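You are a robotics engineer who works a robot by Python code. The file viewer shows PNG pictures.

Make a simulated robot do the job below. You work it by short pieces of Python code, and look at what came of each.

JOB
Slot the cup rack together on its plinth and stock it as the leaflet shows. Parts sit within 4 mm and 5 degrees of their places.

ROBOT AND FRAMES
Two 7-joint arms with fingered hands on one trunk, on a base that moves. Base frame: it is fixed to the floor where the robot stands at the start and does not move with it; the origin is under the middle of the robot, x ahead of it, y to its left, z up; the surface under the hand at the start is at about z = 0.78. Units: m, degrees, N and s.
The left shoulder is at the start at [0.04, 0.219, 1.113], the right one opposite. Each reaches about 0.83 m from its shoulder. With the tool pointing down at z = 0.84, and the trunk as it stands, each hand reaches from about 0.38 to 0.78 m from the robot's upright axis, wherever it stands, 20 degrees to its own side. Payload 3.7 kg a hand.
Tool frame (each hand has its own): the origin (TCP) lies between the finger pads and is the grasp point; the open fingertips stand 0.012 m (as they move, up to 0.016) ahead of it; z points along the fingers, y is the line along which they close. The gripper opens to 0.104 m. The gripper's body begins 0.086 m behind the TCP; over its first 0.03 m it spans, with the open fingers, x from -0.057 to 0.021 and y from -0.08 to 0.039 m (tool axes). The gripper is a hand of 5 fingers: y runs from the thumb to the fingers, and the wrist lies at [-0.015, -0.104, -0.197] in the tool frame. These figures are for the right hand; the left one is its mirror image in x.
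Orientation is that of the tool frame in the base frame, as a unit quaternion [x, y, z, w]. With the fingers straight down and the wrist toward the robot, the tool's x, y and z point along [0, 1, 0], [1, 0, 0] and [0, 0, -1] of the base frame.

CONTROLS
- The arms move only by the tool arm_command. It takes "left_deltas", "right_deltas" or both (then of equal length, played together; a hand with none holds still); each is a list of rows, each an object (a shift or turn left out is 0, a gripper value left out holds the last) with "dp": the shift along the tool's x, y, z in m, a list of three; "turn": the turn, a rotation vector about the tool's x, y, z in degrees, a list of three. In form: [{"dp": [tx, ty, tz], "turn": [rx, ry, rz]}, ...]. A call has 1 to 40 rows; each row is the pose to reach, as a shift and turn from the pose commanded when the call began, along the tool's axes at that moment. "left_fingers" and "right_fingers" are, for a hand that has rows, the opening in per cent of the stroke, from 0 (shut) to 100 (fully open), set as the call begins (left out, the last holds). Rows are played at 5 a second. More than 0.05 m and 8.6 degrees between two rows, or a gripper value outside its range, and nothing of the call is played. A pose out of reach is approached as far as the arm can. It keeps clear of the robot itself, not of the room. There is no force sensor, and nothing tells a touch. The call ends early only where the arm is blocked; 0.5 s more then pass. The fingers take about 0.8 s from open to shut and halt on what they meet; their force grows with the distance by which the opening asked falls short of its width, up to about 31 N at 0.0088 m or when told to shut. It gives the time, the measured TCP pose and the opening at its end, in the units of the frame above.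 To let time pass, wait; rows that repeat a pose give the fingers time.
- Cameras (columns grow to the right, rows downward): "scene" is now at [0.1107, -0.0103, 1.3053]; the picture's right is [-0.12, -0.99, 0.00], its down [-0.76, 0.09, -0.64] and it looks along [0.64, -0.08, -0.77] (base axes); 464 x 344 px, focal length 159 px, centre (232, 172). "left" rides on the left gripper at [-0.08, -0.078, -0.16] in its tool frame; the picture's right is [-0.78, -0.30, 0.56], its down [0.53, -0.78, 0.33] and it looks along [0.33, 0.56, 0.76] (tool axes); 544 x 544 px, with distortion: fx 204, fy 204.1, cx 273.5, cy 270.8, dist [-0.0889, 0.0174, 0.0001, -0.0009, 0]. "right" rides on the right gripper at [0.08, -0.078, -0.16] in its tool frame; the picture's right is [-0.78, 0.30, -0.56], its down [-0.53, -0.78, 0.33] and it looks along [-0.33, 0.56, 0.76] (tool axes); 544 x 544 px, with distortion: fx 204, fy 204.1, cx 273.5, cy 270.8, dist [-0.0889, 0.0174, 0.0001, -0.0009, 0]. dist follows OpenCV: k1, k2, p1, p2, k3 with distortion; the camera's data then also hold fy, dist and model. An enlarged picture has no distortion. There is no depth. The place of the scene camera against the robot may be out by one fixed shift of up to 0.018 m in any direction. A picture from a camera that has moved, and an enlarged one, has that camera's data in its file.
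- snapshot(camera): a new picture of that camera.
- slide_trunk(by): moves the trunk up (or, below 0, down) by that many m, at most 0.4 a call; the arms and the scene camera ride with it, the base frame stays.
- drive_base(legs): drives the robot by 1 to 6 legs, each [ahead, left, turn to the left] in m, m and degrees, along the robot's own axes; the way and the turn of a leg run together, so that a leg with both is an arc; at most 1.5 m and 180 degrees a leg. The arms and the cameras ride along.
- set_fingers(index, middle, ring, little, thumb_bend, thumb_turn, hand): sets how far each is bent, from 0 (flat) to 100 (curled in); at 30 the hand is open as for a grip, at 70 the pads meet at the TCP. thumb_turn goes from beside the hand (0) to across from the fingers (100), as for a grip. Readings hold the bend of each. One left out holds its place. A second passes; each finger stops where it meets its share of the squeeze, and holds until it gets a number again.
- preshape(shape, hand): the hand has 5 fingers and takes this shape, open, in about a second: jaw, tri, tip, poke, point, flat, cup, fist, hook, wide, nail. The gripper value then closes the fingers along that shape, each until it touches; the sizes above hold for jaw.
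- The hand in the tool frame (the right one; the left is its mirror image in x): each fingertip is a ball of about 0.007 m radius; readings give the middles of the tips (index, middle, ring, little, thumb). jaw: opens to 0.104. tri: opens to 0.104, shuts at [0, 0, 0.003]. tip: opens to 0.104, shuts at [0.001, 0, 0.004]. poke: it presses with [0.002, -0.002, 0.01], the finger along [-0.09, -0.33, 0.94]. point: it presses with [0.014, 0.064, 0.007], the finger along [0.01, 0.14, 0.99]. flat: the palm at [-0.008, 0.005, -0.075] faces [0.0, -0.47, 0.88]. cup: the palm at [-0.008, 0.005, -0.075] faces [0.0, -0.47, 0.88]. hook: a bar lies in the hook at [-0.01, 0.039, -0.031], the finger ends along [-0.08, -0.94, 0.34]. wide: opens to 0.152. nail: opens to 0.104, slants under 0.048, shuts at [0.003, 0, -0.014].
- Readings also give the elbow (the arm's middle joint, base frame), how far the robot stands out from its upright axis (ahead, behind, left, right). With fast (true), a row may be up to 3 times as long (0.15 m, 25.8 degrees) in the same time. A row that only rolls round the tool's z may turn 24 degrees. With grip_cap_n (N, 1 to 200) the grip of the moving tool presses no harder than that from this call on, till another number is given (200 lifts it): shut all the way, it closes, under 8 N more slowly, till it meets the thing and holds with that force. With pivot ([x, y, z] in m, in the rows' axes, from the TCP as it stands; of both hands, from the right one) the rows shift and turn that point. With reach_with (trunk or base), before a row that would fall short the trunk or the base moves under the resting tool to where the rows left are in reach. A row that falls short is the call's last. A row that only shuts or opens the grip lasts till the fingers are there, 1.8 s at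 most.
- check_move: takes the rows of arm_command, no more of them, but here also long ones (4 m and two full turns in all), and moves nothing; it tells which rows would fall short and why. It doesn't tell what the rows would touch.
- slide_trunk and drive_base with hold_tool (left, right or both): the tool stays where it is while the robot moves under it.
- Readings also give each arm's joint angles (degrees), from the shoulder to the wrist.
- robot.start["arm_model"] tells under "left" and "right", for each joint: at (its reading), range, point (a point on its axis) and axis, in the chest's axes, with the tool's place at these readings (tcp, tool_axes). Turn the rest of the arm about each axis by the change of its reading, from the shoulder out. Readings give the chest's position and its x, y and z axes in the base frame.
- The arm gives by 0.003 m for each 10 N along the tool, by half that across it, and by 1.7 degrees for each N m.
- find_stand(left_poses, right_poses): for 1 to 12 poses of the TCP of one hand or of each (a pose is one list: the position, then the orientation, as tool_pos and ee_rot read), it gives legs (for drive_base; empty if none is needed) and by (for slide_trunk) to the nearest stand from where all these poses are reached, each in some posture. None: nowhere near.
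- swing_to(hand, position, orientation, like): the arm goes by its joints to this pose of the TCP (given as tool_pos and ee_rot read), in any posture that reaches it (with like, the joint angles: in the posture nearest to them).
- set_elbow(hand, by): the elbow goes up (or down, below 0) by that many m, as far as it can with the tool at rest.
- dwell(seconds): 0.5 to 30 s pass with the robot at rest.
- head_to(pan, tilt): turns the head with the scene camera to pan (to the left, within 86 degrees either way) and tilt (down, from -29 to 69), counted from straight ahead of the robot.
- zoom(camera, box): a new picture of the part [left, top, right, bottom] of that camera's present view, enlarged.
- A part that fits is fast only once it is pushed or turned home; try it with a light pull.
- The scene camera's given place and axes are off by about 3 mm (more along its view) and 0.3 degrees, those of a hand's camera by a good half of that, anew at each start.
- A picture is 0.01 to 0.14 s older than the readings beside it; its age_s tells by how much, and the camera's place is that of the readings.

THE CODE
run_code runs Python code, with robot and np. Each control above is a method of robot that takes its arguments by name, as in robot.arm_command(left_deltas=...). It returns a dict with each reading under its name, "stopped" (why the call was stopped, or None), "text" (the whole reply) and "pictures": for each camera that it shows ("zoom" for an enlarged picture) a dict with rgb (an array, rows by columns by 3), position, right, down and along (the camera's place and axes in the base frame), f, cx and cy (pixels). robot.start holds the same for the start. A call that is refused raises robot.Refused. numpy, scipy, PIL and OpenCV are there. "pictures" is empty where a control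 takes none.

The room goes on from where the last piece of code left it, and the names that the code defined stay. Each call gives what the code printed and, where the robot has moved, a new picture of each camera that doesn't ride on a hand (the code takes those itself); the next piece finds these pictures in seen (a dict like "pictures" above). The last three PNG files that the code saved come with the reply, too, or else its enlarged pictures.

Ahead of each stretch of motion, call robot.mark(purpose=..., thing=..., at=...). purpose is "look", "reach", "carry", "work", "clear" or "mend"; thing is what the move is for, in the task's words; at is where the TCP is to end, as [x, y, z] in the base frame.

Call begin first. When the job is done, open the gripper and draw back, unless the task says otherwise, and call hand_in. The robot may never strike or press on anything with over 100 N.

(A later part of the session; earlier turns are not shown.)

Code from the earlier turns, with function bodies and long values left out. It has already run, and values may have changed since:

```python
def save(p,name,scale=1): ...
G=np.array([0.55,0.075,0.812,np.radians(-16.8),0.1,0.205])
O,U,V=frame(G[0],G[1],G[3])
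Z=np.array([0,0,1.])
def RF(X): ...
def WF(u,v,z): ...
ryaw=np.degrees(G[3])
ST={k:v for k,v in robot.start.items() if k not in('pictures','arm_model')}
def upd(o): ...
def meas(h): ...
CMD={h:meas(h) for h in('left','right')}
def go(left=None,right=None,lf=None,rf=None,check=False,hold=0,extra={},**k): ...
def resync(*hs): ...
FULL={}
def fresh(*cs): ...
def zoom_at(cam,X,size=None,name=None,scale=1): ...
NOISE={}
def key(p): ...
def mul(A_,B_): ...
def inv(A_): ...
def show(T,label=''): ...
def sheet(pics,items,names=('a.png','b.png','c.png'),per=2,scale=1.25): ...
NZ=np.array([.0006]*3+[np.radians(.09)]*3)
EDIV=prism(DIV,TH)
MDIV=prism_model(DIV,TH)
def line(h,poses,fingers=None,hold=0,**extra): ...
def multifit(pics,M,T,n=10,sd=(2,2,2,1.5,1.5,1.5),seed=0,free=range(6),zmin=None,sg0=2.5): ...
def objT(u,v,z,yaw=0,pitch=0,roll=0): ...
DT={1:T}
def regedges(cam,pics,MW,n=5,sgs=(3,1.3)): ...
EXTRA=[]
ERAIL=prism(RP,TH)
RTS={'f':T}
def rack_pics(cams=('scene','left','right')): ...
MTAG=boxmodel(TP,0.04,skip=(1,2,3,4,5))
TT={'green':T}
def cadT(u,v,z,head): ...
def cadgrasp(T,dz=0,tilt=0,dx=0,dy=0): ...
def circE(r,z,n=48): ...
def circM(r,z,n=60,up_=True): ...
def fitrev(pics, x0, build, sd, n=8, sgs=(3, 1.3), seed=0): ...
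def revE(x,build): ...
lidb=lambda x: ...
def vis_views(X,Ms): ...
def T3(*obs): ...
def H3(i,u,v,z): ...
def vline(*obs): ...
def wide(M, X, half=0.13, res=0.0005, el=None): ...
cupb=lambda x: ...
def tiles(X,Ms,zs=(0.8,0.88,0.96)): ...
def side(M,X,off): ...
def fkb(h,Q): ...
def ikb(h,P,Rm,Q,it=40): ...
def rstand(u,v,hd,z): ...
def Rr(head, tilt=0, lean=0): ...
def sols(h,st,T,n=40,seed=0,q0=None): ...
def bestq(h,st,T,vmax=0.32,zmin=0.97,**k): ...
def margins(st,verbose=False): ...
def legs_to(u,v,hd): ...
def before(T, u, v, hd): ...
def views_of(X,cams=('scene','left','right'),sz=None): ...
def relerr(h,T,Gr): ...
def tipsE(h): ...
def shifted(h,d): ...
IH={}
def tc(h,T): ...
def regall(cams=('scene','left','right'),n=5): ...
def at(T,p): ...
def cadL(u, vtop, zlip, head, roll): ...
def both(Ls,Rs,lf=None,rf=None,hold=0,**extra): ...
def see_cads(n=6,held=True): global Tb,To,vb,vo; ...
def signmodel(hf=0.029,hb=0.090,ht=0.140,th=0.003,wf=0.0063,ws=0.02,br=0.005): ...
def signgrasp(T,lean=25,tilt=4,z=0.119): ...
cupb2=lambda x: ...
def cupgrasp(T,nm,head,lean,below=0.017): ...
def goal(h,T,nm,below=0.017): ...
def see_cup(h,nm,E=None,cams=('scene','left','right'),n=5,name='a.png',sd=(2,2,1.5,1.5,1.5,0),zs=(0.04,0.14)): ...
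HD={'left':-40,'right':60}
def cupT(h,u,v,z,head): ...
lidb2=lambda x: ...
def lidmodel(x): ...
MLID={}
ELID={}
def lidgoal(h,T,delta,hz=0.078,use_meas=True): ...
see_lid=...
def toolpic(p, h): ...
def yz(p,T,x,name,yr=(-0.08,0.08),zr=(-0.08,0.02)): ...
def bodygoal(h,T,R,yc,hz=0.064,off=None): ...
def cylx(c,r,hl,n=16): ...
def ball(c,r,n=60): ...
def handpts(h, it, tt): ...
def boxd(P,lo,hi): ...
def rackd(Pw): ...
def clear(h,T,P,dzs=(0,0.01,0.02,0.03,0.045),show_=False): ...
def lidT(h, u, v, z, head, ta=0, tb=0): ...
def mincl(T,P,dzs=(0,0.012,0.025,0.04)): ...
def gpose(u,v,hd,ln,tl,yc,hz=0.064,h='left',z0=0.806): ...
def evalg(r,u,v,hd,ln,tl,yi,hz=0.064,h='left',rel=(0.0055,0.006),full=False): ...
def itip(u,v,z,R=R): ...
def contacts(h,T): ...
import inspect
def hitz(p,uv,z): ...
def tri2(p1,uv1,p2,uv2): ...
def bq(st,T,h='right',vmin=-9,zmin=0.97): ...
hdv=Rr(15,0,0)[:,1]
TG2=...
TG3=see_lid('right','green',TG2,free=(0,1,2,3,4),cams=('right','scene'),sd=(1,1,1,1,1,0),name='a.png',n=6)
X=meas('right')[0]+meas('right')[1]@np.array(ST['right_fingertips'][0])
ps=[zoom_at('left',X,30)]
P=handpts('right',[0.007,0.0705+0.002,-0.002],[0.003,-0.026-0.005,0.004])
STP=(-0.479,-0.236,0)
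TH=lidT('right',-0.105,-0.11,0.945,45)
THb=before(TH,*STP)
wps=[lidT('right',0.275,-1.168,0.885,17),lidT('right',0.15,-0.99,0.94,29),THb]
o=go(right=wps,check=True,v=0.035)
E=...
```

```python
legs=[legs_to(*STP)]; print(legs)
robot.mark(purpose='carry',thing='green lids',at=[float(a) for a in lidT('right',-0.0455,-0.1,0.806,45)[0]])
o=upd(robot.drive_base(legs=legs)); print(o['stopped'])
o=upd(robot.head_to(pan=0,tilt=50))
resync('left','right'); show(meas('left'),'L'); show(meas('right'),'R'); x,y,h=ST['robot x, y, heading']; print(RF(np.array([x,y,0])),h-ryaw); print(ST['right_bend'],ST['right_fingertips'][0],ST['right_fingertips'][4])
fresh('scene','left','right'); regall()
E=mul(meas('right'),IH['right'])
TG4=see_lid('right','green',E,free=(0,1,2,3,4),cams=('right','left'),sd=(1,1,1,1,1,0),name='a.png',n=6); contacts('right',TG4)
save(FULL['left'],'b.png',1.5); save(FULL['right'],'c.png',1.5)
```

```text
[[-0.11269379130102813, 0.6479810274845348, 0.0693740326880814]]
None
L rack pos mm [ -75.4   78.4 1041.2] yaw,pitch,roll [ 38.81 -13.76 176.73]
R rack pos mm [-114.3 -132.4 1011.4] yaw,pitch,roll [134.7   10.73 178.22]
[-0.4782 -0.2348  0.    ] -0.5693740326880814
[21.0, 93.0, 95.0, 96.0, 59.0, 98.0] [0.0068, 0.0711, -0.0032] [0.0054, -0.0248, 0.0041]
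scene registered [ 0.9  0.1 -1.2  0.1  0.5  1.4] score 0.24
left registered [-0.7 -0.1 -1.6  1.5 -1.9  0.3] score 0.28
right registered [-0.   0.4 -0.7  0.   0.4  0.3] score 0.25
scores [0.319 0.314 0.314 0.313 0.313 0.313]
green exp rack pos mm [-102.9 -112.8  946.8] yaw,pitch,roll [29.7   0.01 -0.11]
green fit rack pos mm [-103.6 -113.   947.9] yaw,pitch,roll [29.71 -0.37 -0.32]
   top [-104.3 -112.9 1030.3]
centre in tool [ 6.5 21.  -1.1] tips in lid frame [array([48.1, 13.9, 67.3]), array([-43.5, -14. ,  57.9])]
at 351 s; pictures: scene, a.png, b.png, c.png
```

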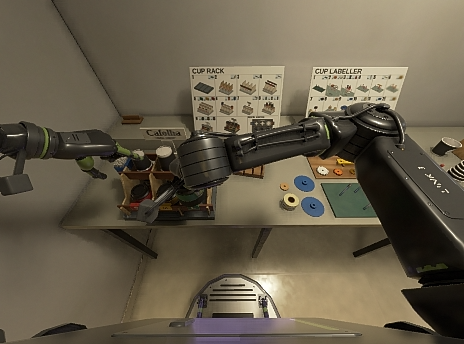

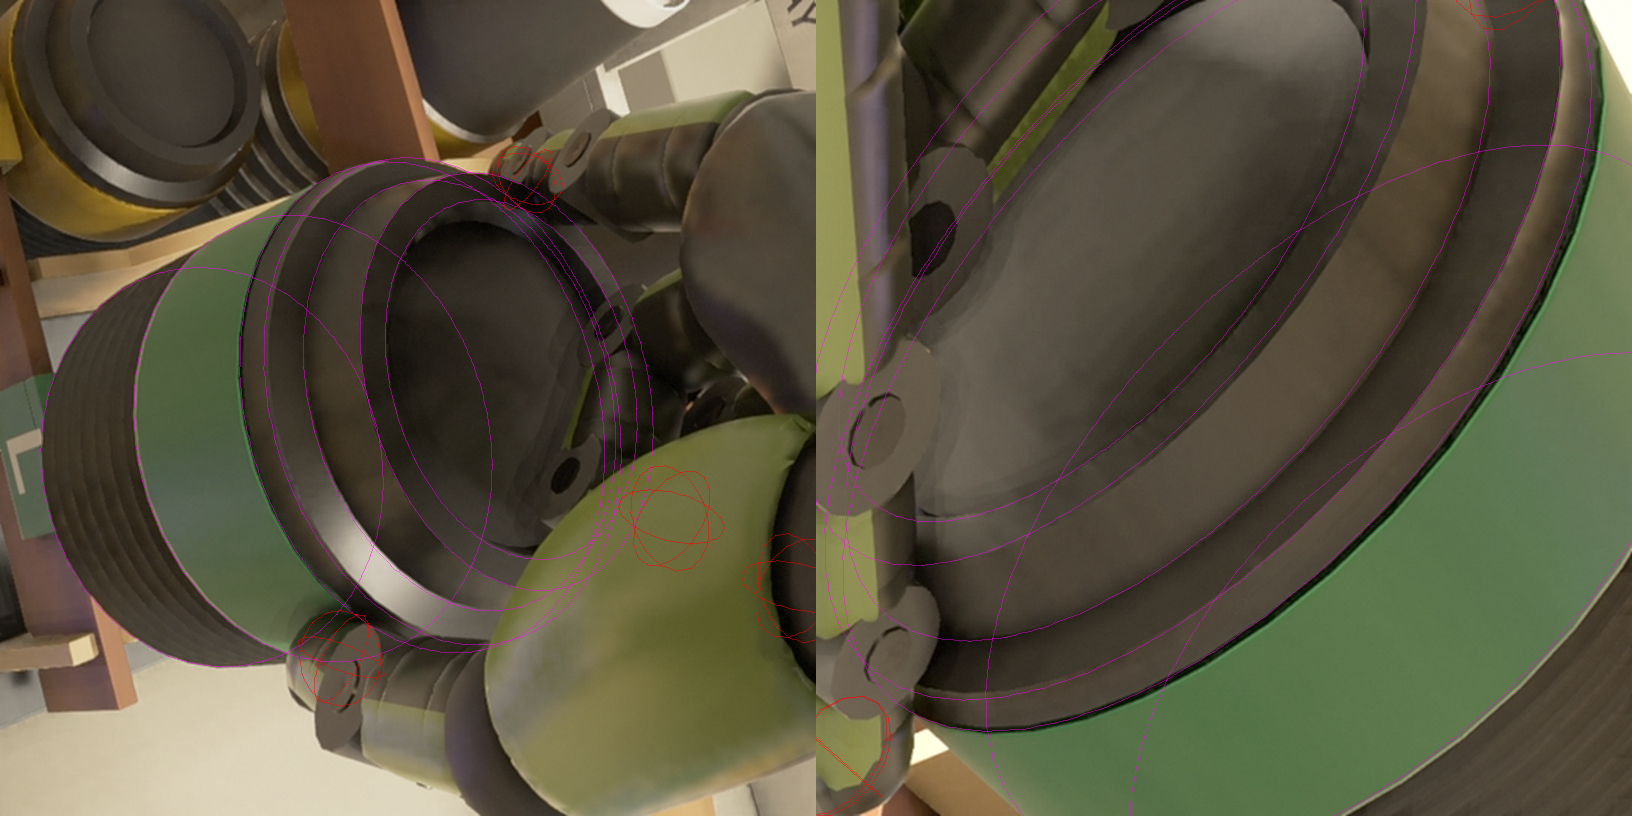

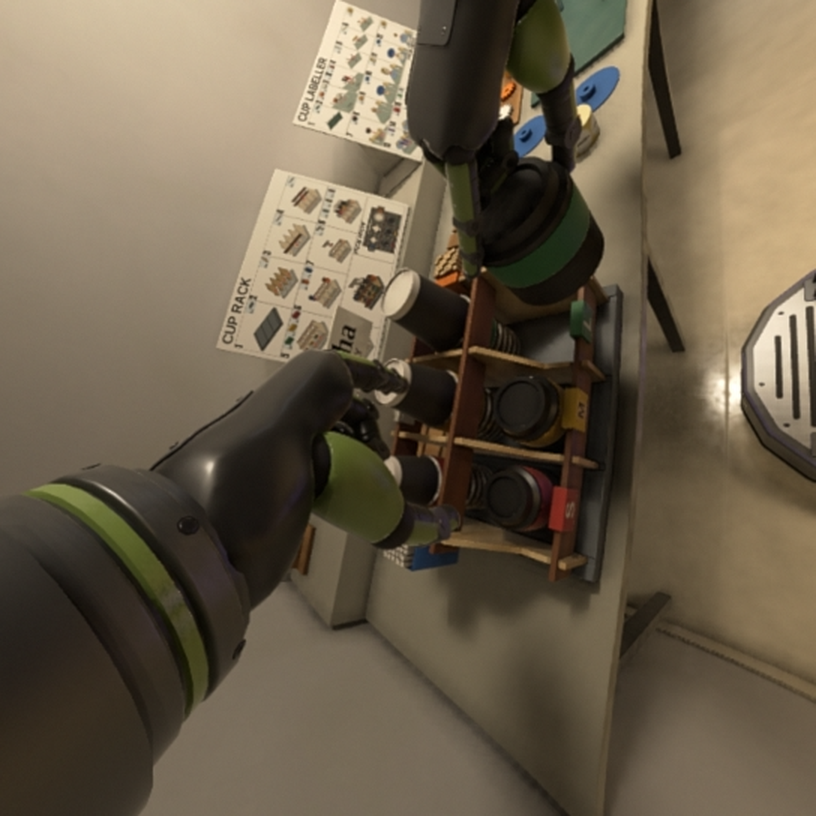

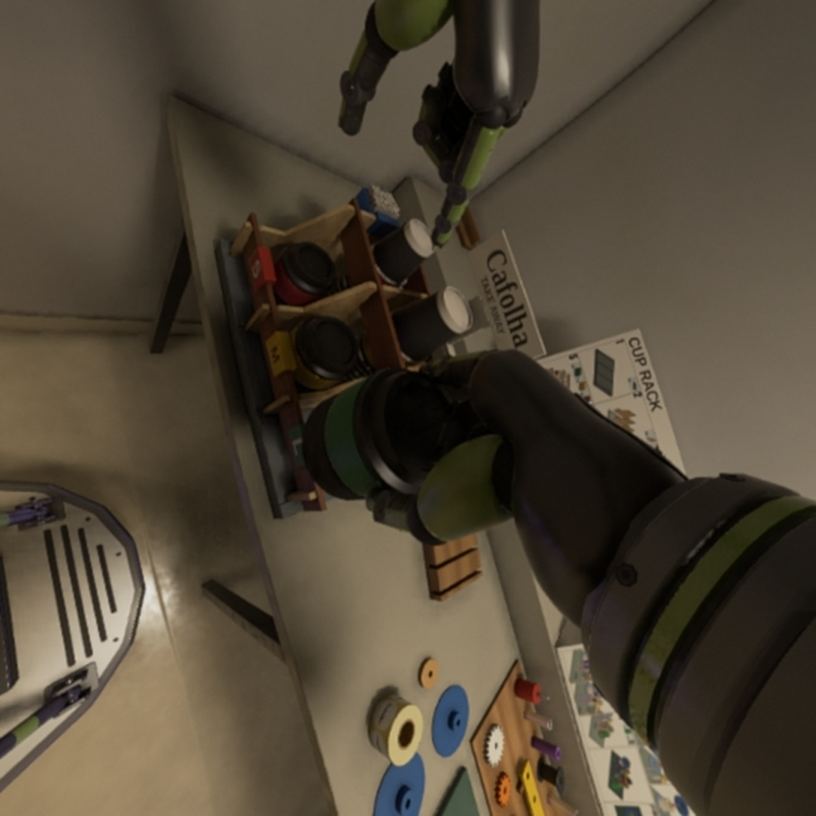

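```python
IH['right']=mul(inv(meas('right')),TG4); HD['right']=15
show(mul(meas('right'),IH['right'])); show(lidT('right',-0.0445,-0.1,0.874,45,-4)); show(mul(lidT('right',-0.0445,-0.1,0.874,45,-4),IH['right']))
P=handpts('right',[0.007,0.0700,-0.002],[0.004,-0.026,0.004])
for z,u,ta in[(0.874,-0.0446,-4),(0.85,-0.043,-4),(0.835,-0.042,-4),(0.823,-0.0425,-3),(0.812,-0.045,-0.5),(0.806,-0.0455,0)]:
    print(z,clear('right',lidT('right',u,-0.1,z,45,ta),P,dzs=(0,)))
wps=[lidT('right',-0.072,-0.101,0.92,45,-2),lidT('right',-0.049,-0.1,0.892,45,-4),lidT('right',-0.0448,-0.1,0.874,45,-4)]
go(right=wps,v=0.02,blend=0.012)
fresh('scene','left','right'); regall()
E=mul(meas('right'),IH['right'])
def see_g(E,name='a.png',n=5,free=(0,1,2,3,4)):
    ps=[p for p in(zoom_at('right',E[0]+Z*0.05,150),zoom_at('left',E[0]+Z*0.04,90),zoom_at('scene',E[0]+Z*0.03,55)) if p]
    T,_=multifit(ps,MLID['green'],E,n=n,sd=(1,1,1,1,1,0),free=free); show(E,'exp'); show(T,'fit'); print('   top',at(T,[0,0,0.0824]))
    sheet(ps,[(ELID['green'],T,(255,0,255,100)),tipsE('right')],names=(name,),per=3,scale=1.15); return T
TG5=see_g(E); contacts('right',TG5)
```

```text
rack pos mm [-103.6 -113.   947.9] yaw,pitch,roll [29.71 -0.37 -0.32]
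 rack pos mm [ -59.  -119.6  936.7] yaw,pitch,roll [134.45  13.15 175.61]
 rack pos mm [ -44.5 -100.   874. ] yaw,pitch,roll [30.06 -3.46 -2.  ]
0.874 itip/div 8.0 itip/mid 8.2 dip/div 14.8 dip/mid 18.4 pip/div 29.0
0.85 itip/mid 4.1 itip/div 4.6 dip/div 6.2 dip/mid 8.6 pip/div 16.1
0.835 itip/mid 3.1 itip/div 4.6 dip/div 6.2 dip/mid 7.6 pip/div 9.5
0.823 itip/mid 2.4 itip/div 4.6 dip/div 6.2 dip/mid 6.8 pip/div 7.3
0.812 itip/div 4.6 curled/div 5.0 ttip/div 5.9 dip/div 6.2 dip/mid 7.1
0.806 curled/div 2.3 ttip/div 4.0 itip/div 4.6 dip/div 6.2 tip_j/front 6.4
t 352.9 stopped None
  right rack [-0.0598 -0.1212  0.9358] meas-cmd mm [-0.6 -1.6 -0.9] deg [ 0.08 -0.23  0.07] w 0.0806 elbow [-0.12 -0.48  1.14] q [ 82.   7. -95. 109.  38. -76.  59.]
scene registered [ 1.9  0.9 -0.7 -0.6  0.9  1.9] score 0.30
left registered [-0.3 -0.2 -1.3  1.5 -1.5  0.2] score 0.25
right registered [-1.1  1.2 -0.8 -0.7  0.6 -0.1] score 0.24
scores [0.291 0.291 0.291 0.29  0.167]
exp rack pos mm [ -45.2 -101.4  873.2] yaw,pitch,roll [30.13 -3.7  -1.98]
fit rack pos mm [ -46.  -100.5  874.4] yaw,pitch,roll [30.12 -3.54 -1.9 ]
   top [ -51.8 -100.7  956.6]
centre in tool [ 7.3 21.3 -2.5] tips in lid frame [array([48.1, 12.8, 66.1]), array([-43.5, -15.1,  56.5])]
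at 353 s; pictures: scene, a.png
```

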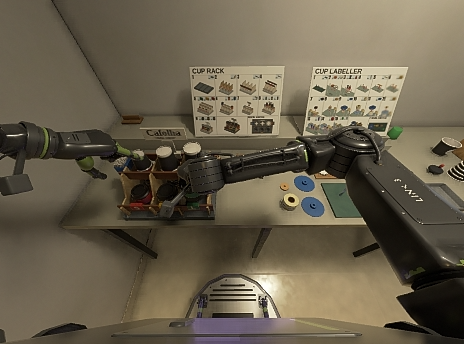

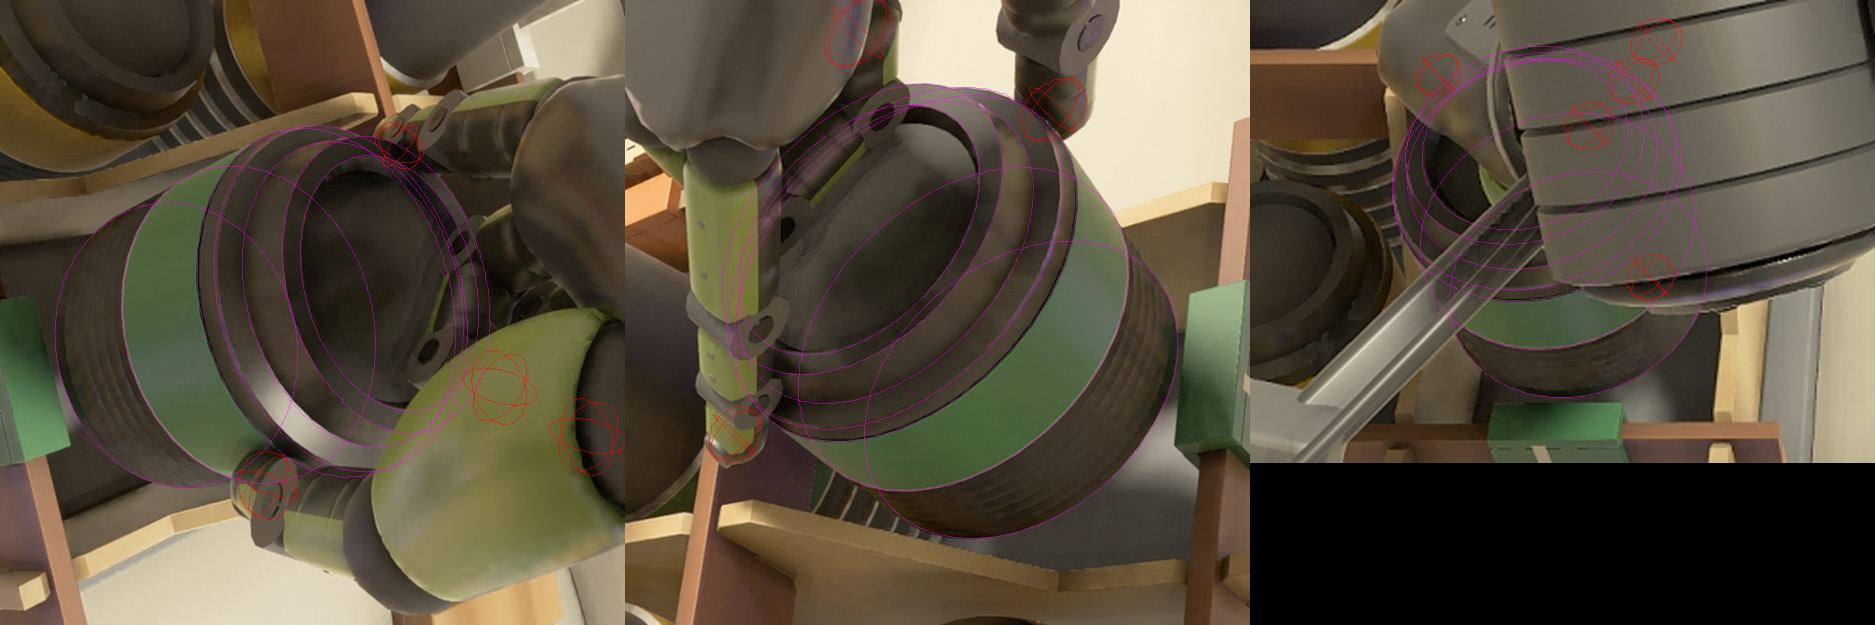

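```python
IH['right']=mul(inv(CMD['right']),TG5)
ps=[lidT('right',u,-0.1,z,45,ta) for z,u,ta in[(0.871,-0.0443,-4),(0.865,-0.0438,-4),(0.857,-0.0433,-4),(0.846,-0.0426,-4),(0.835,-0.0420,-4),(0.825,-0.0421,-3.2),(0.817,-0.0433,-1.6),(0.8125,-0.0442,-0.4),(0.8115,-0.0445,0)]]
line('right',ps)
fresh('scene','left','right'); regall()
E=mul(CMD['right'],IH['right']); TG6=see_g(E); contacts('right',TG6); print(ST['right_bend'])
```

```text
t 354.9 stopped None
  right rack [-0.0534 -0.1194  0.8741] meas-cmd mm [ 0.  -0.5 -0.5] deg [-0.04 -0.11  0.06] w 0.0806 elbow [-0.13 -0.47  1.11] q [ 76.   6. -99. 101.  36. -68.  58.]
scene registered [ 1.7  0.4 -0.8 -0.3  0.6  1.5] score 0.34
left registered [-0.2 -0.5 -1.2  1.2 -1.2  0.2] score 0.28
right registered [-0.2  2.6 -2.2  0.1  0.6  0.4] score 0.24
scores [0.229 0.229 0.229 0.229 0.149]
exp rack pos mm [ -44.5 -100.   811.5] yaw,pitch,roll [30.  0.  0.]
fit rack pos mm [-44.3 -99.4 811.5] yaw,pitch,roll [30.    0.77  0.06]
   top [-43.3 -98.9 893.9]
centre in tool [ 7.  21.4 -2.2] tips in lid frame [array([47.8, 13.1, 66.9]), array([-43.6, -14.8,  56.3])]
[21.0, 93.0, 95.0, 96.0, 59.0, 98.0]
at 355 s; pictures: scene, a.png
```

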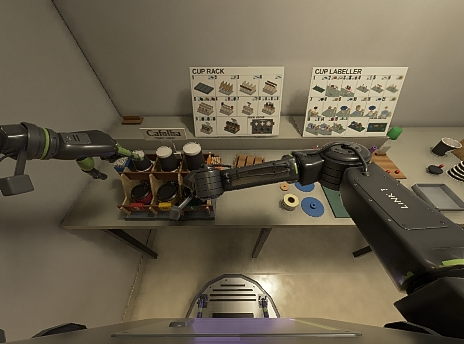

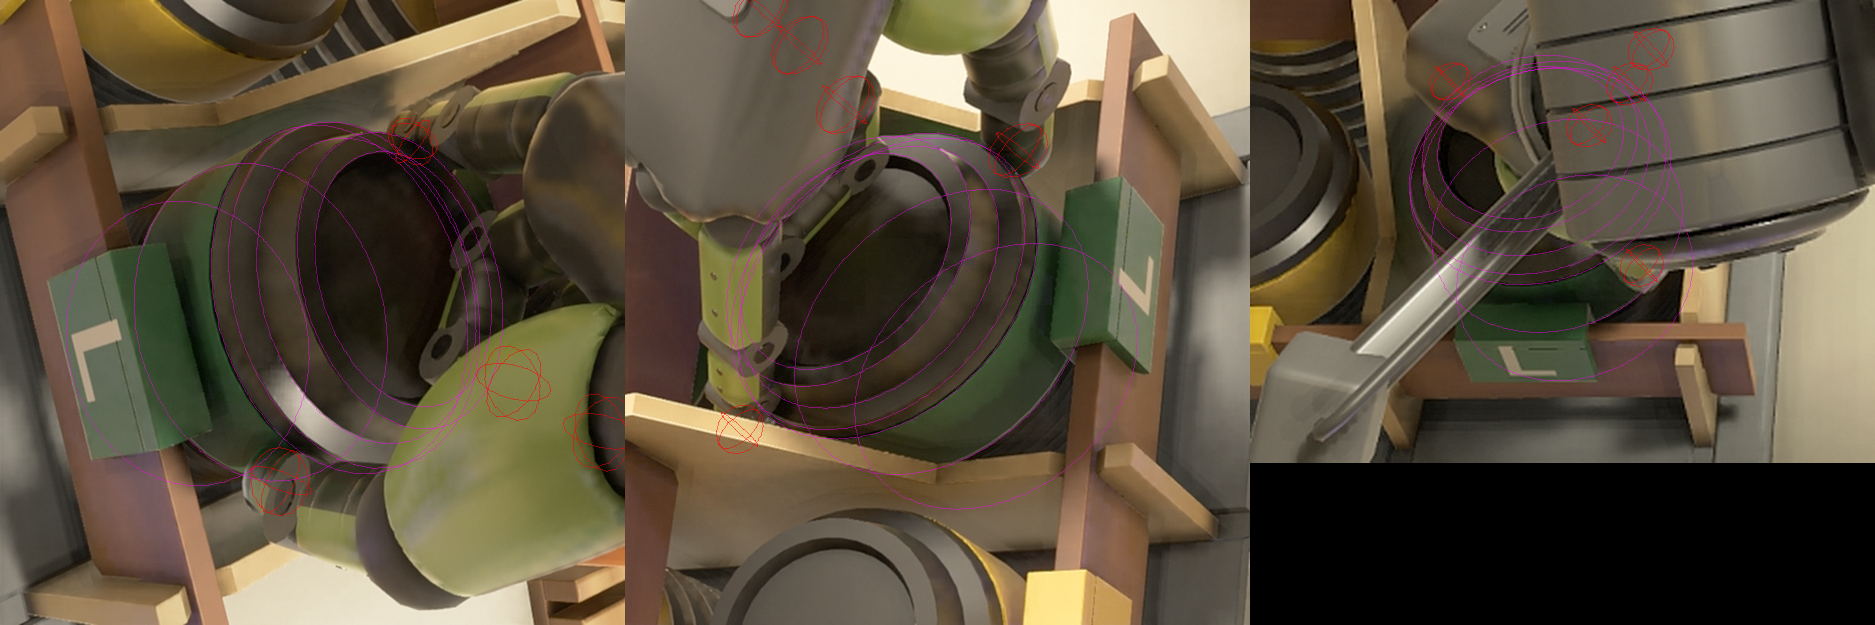

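```python
T0=CMD['right']; line('right',[(T0[0]-Z*d-U*du,T0[1]) for d,du in((0.003,0.0002),(0.0052,0.0003),(0.006,0.0003))])
robot.mark(purpose='clear',thing='green lids',at=[float(a) for a in T0[0]+Z*0.10-U*0.03])
o=upd(robot.set_fingers(hand='right',thumb_bend=51.5)); print(ST['right_bend'],ST['right_fingertips'][0],ST['right_fingertips'][4])
fresh('scene','left','right'); regall()
TG7=see_g(objT(-0.045,-0.1,0.806,30)); contacts('right',TG7); show(meas('right'))
Tm=meas('right'); Xi=Tm[0]+Tm[1]@np.array(ST['right_fingertips'][0]); Xt=Tm[0]+Tm[1]@np.array(ST['right_fingertips'][4]); print(np.round(RF(Xi)*1000,1),np.round(RF(Xt)*1000,1))
sheet([zoom_at('right',Xt,60),zoom_at('left',Xt,45),zoom_at('left',Xi,45)],[],names=('b.png',),per=3,scale=1.15)
```

```text
t 355.5 stopped None
  right rack [-0.0528 -0.1203  0.8675] meas-cmd mm [ 0.9 -1.4 -1.1] deg [-0.04 -0.11  0.06] w 0.0807 elbow [-0.14 -0.47  1.11] q [ 76.   6. -99. 101.  35. -68.  58.]
[23.0, 93.0, 95.0, 96.0, 42.0, 97.0] [0.0069, 0.0676, -0.0011] [0.0041, -0.0391, 0.0029]
scene registered [ 2.4  3.4 -2.2  2.2 -3.  -2.7] score 0.29
left registered [ 0.5  3.5 -1.2 -1.4 -0.2 -0.9] score 0.24
right registered [ 4.   6.5 -1.6  1.1  0.9 -0.9] score 0.19
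scores [0.206 0.205 0.205 0.205 0.15 ]
exp rack pos mm [ -45. -100.  806.] yaw,pitch,roll [30.  0.  0.]
fit rack pos mm [-47.4 -98.6 806.9] yaw,pitch,roll [30.    0.45  0.56]
   top [-46.4 -99.  889.2]
centre in tool [ 6.7 16.8 -2.1] tips in lid frame [array([49. , 13.5, 64.7]), array([-52.8, -18.1,  57.7])]
 rack pos mm [ -53.5 -115.7  869.5] yaw,pitch,roll [135.03  10.38 178.34]
[-10.9 -62.7 871.3] [ -83.4 -140.9  864.8]
at 357 s; pictures: scene, a.png, b.png
```

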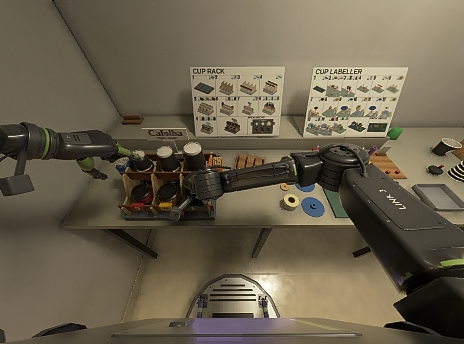

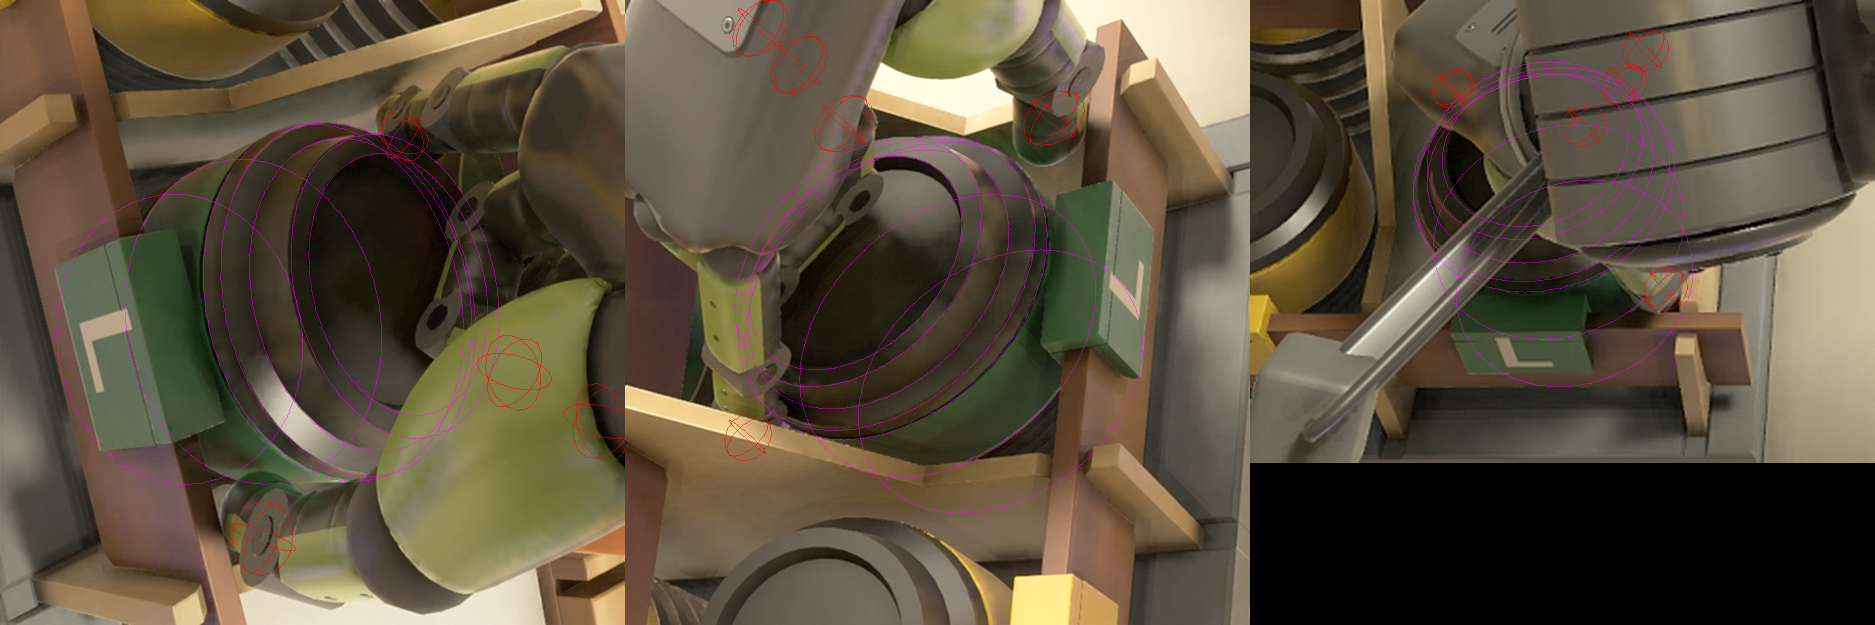

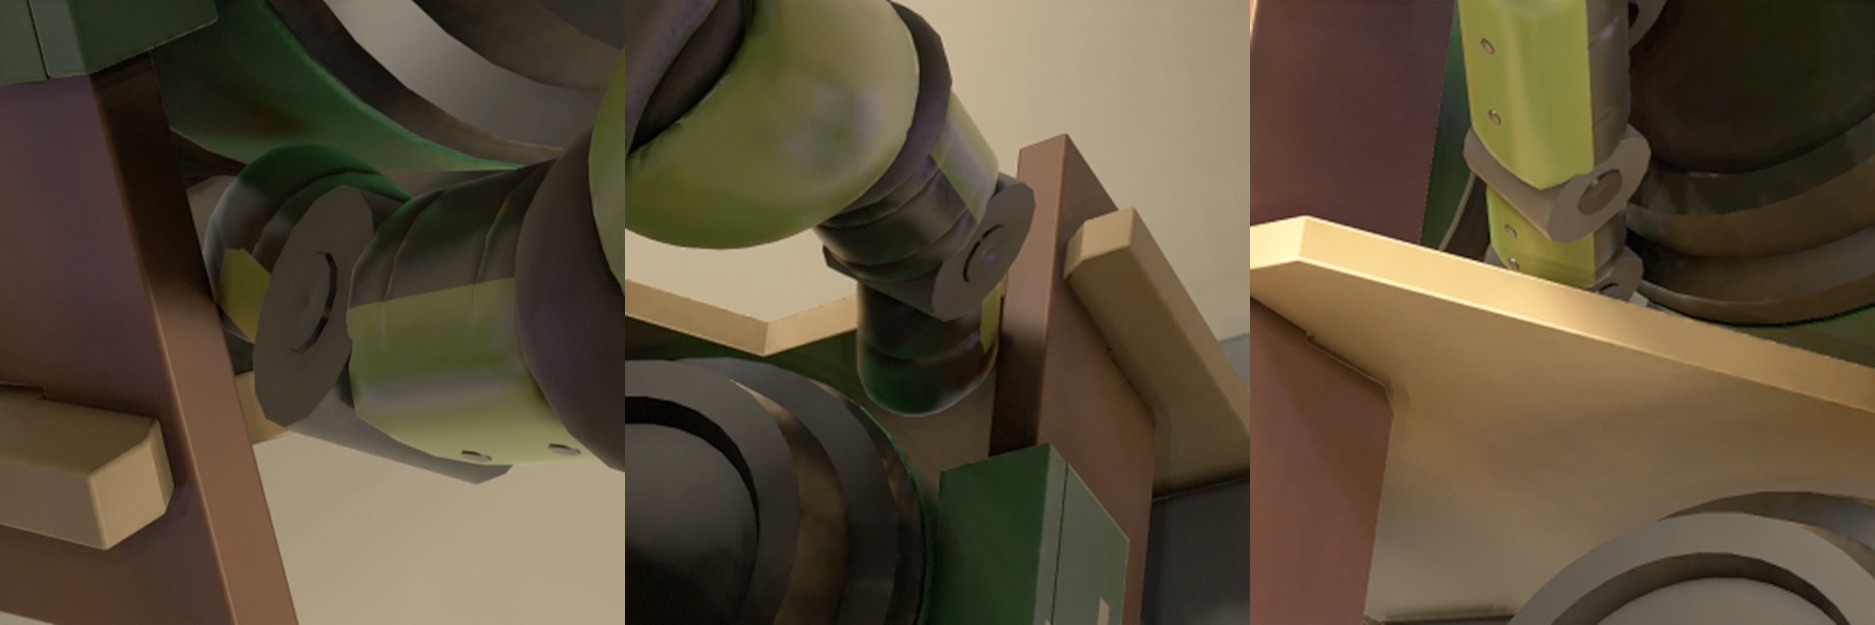

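```python
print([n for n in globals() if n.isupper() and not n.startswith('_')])
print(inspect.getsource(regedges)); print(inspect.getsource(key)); print(len(EXTRA),[e.shape for e in EXTRA],[np.round(np.percentile(e[:,2],[0,100]),3) for e in EXTRA])
```

```text
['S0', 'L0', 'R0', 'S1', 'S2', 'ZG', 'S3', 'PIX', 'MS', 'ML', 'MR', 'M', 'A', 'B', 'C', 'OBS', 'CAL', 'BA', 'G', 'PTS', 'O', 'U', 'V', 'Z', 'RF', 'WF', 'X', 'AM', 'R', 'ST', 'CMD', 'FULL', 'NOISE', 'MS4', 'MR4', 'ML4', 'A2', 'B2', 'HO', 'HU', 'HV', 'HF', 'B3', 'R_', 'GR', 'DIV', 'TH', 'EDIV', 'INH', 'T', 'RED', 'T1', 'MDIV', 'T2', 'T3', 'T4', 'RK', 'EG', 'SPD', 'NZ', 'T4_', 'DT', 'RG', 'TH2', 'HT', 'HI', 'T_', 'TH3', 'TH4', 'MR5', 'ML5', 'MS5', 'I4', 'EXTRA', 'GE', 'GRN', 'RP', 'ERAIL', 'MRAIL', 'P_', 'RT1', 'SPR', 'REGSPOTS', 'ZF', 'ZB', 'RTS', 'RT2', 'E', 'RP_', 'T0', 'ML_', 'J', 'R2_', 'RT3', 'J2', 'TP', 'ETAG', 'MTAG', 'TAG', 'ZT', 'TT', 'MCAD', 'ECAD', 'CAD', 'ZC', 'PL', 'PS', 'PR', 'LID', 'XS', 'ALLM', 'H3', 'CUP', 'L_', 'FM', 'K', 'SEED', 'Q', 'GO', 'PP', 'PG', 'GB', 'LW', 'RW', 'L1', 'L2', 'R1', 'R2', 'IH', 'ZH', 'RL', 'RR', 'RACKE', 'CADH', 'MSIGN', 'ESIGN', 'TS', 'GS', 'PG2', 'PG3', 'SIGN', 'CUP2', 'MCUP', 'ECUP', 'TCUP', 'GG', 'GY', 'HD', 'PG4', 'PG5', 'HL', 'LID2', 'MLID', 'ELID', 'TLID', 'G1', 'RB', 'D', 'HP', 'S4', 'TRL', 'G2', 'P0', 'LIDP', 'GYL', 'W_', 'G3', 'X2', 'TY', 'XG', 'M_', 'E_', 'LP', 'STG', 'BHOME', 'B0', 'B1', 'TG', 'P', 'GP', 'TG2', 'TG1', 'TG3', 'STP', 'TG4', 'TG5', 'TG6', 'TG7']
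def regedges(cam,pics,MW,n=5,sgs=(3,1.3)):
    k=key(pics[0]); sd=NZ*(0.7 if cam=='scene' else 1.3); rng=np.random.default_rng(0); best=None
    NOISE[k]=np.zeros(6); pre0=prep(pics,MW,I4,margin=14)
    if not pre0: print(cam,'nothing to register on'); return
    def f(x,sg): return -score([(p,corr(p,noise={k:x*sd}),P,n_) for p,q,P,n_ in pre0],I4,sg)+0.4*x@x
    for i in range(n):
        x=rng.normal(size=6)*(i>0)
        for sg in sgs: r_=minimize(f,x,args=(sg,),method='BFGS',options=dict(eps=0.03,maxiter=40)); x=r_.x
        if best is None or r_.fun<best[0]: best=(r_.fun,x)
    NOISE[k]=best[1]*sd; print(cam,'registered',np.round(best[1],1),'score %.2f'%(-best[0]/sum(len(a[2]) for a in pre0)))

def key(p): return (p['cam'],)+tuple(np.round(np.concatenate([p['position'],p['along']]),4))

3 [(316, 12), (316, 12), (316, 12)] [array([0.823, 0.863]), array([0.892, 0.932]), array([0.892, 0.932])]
at 357 s; pictures: none, as the robot has not moved
```

```python
print(NZ,G,O)
for n in['GE','EG','PTS','RACKE','GRN','PL','SPD','SPR']:
    v=globals()[n]
    try: a=np.array(v,float); print(n,a.shape,np.round(a.reshape(-1,a.shape[-1])[:8],4).tolist())
    except Exception as e: print(n,type(v),len(v))
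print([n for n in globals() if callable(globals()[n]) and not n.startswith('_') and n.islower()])
```

```text
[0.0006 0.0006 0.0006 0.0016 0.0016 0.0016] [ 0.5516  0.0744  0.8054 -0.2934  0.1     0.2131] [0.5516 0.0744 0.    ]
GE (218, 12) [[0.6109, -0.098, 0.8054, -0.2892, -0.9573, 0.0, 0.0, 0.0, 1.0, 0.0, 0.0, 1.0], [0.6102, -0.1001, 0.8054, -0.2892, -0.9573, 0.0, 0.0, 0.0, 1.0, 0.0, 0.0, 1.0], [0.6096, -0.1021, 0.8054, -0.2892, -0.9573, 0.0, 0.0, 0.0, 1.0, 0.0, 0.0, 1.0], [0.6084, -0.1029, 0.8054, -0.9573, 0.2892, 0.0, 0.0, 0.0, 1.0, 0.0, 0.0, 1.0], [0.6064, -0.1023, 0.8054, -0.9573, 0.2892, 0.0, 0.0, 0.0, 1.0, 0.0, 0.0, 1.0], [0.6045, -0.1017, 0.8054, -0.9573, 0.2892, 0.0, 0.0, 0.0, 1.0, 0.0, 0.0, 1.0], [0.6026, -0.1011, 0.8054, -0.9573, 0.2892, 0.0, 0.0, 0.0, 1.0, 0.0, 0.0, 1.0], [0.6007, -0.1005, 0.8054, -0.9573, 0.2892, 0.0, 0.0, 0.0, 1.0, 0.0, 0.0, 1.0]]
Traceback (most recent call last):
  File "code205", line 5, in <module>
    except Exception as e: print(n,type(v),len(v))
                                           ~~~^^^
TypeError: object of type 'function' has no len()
at 357 s; pictures: none, as the robot has not moved
```

```python
for n in['PTS','RACKE','GRN','PL']:
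    v=globals()[n]; print(n,type(v),getattr(v,'shape',None), (list(v.keys())[:12] if isinstance(v,dict) else ''))
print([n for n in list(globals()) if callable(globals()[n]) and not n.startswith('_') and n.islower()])
for c in('scene','left','right'): print(c,np.round(NOISE[key(FULL[c])]*1000,1))
NB={c:NOISE[key(FULL[c])].copy() for c in('scene','left','right')}
NOISE[key(FULL['scene'])]=np.array([1.8,0.6,-0.8,-0.3,0.7,1.6])*NZ*0.7
NOISE[key(FULL['left'])]=np.array([-0.25,-0.4,-1.25,1.3,-1.3,0.2])*NZ*1.3
items=[(EDIV,DT[i],(255,0,255,150)) for i in DT]+[(ERAIL,RTS[k],(0,255,255,150)) for k in RTS]
ps=[zoom_at('scene',WF(-0.1,-0.15,0.82),45),zoom_at('scene',WF(-0.1,0.15,0.82),45),zoom_at('left',WF(-0.1,-0.15,0.82),60),zoom_at('left',WF(-0.1,0.15,0.82),80)]
sheet(ps,items,scale=1.6)
```

```text
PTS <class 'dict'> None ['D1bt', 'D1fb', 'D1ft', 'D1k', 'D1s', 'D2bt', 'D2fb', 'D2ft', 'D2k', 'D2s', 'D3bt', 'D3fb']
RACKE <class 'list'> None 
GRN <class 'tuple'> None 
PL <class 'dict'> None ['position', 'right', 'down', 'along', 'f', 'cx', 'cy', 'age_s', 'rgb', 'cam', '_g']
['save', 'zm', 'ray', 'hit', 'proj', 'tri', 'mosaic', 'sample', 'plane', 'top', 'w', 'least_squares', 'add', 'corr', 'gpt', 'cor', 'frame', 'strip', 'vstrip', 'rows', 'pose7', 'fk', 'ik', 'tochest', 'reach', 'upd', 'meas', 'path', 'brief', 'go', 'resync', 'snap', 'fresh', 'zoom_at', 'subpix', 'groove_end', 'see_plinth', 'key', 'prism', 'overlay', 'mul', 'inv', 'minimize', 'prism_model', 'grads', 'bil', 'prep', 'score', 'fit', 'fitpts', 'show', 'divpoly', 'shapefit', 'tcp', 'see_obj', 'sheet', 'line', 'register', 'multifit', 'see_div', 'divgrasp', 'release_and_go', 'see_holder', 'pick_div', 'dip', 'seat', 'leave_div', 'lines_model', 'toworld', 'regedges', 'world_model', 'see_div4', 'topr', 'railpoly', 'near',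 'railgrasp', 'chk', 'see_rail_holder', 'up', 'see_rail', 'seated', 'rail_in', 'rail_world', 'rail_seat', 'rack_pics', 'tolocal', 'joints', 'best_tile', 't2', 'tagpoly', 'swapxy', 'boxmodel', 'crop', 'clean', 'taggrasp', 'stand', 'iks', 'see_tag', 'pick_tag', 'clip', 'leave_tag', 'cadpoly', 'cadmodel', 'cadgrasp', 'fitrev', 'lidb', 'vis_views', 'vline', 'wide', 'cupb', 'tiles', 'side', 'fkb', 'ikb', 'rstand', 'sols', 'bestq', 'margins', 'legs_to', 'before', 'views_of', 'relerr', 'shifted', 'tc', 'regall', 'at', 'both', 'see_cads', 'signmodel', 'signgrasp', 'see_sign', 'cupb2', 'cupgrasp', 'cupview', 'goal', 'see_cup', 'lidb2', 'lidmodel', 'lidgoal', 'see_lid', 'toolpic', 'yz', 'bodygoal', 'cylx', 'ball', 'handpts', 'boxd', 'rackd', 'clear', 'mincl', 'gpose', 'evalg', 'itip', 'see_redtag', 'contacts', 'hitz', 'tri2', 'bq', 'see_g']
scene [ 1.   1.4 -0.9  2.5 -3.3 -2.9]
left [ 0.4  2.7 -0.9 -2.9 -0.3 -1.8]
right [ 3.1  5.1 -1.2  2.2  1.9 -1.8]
at 357 s; pictures: a.png, b.png
```

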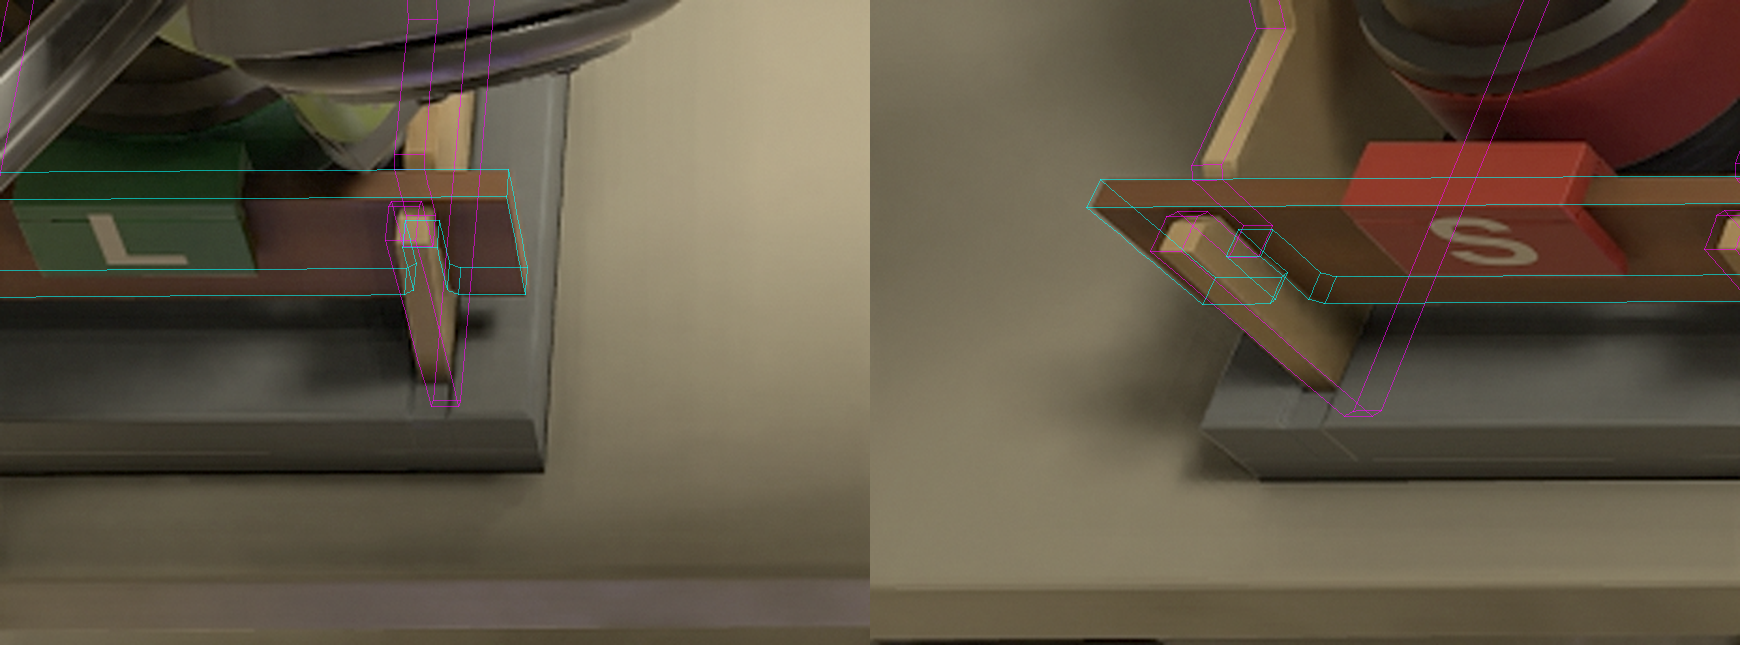

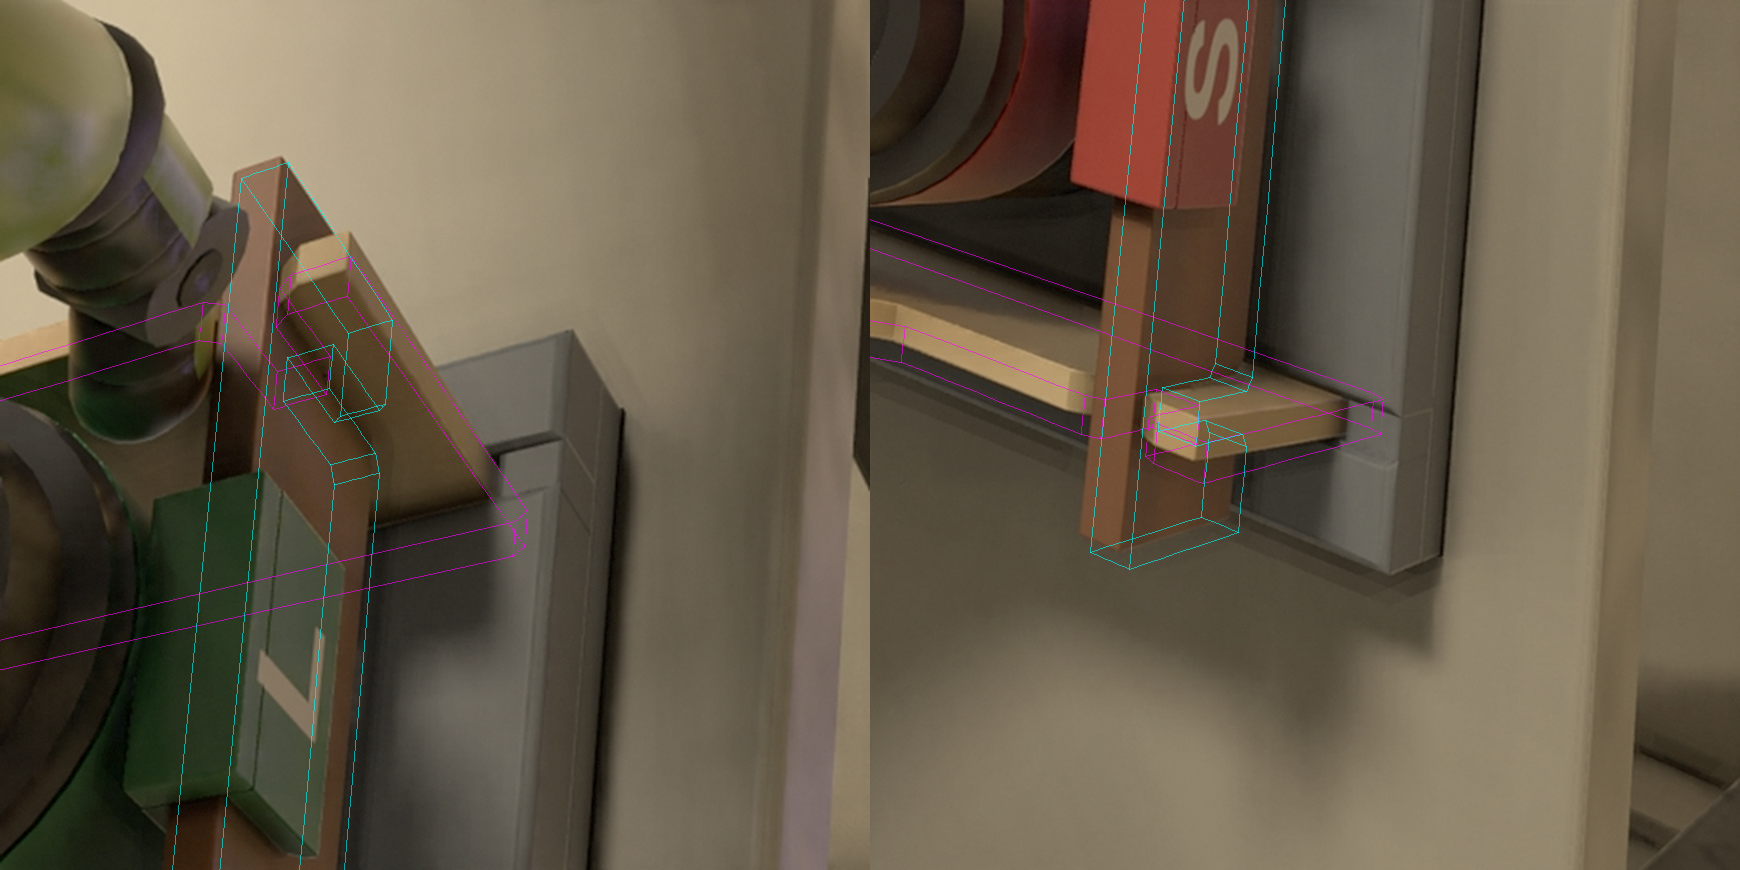

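```python
cams=('scene','left')
PPn=rack_pics(cams); ps=PPn['scene']+PPn['left']
for i in DT:
    T,_=multifit(ps,MDIV,DT[i],n=2,sd=(1,1,0.3,1,0.3,0.3),zmin=0.81); print(i,'old top',at(DT[i],MDIV[np.argmax(MDIV[:,2]),:3]),'new top',at(T,MDIV[np.argmax(MDIV[:,2]),:3])); show(T)
ps2=[zoom_at('left',WF(-0.05,-0.1,0.86),90),zoom_at('scene',WF(-0.06,-0.1,0.86),55)]
T,_=multifit(ps2,MLID['green'],objT(-0.045,-0.1,0.806),n=4,sd=(1,1,0,0,0,0),free=(0,1)); show(T,'stack')
Tt,_=multifit(ps2,MTAG,TT['green'],n=4,sd=(1,1,0,0,0,0),free=(0,1)); show(TT['green'],'tag old'); show(Tt,'tag')
sheet([zoom_at('right',Xi,60),zoom_at('scene',Xt,20),zoom_at('left',WF(-0.088,-0.1,0.867),40)],[],names=('b.png',),per=3,scale=1.15)
```

```text
scores [0.186 0.179]
1 old top [-12.5 147.5 932.6] new top [-17.2 146.7 932.9]
 rack pos mm [  6.5 155.7 791.5] yaw,pitch,roll [-0.67 -4.14  2.6 ]
scores [0.281 0.265]
2 old top [-12.8  48.4 932.4] new top [-12.1  47.8 935. ]
 rack pos mm [ -0.2  54.9 792. ] yaw,pitch,roll [-0.43  0.58  1.79]
scores [0.256 0.255]
3 old top [-13.7 -52.4 932.5] new top [-12.3 -51.7 934.7]
 rack pos mm [  0.4 -44.7 791.8] yaw,pitch,roll [-0.35  0.24  1.75]
scores [0.187 0.178]
4 old top [ -12.3 -152.   932.2] new top [ -13.3 -154.4  934. ]
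 rack pos mm [   1.  -150.2  791.1] yaw,pitch,roll [ 0.29 -0.42  0.58]
scores [0.13  0.126 0.124 0.123]
stack rack pos mm [-47.  -99.4 806. ] yaw,pitch,roll [0. 0. 0.]
scores [0.314 0.314 0.314 0.314]
tag old rack pos mm [-93.9 -98.7 840.1] yaw,pitch,roll [-90.12   0.68  -1.09]
tag rack pos mm [-95.1 -99.6 840.2] yaw,pitch,roll [-90.12   0.68  -1.09]
at 357 s; pictures: b.png
```

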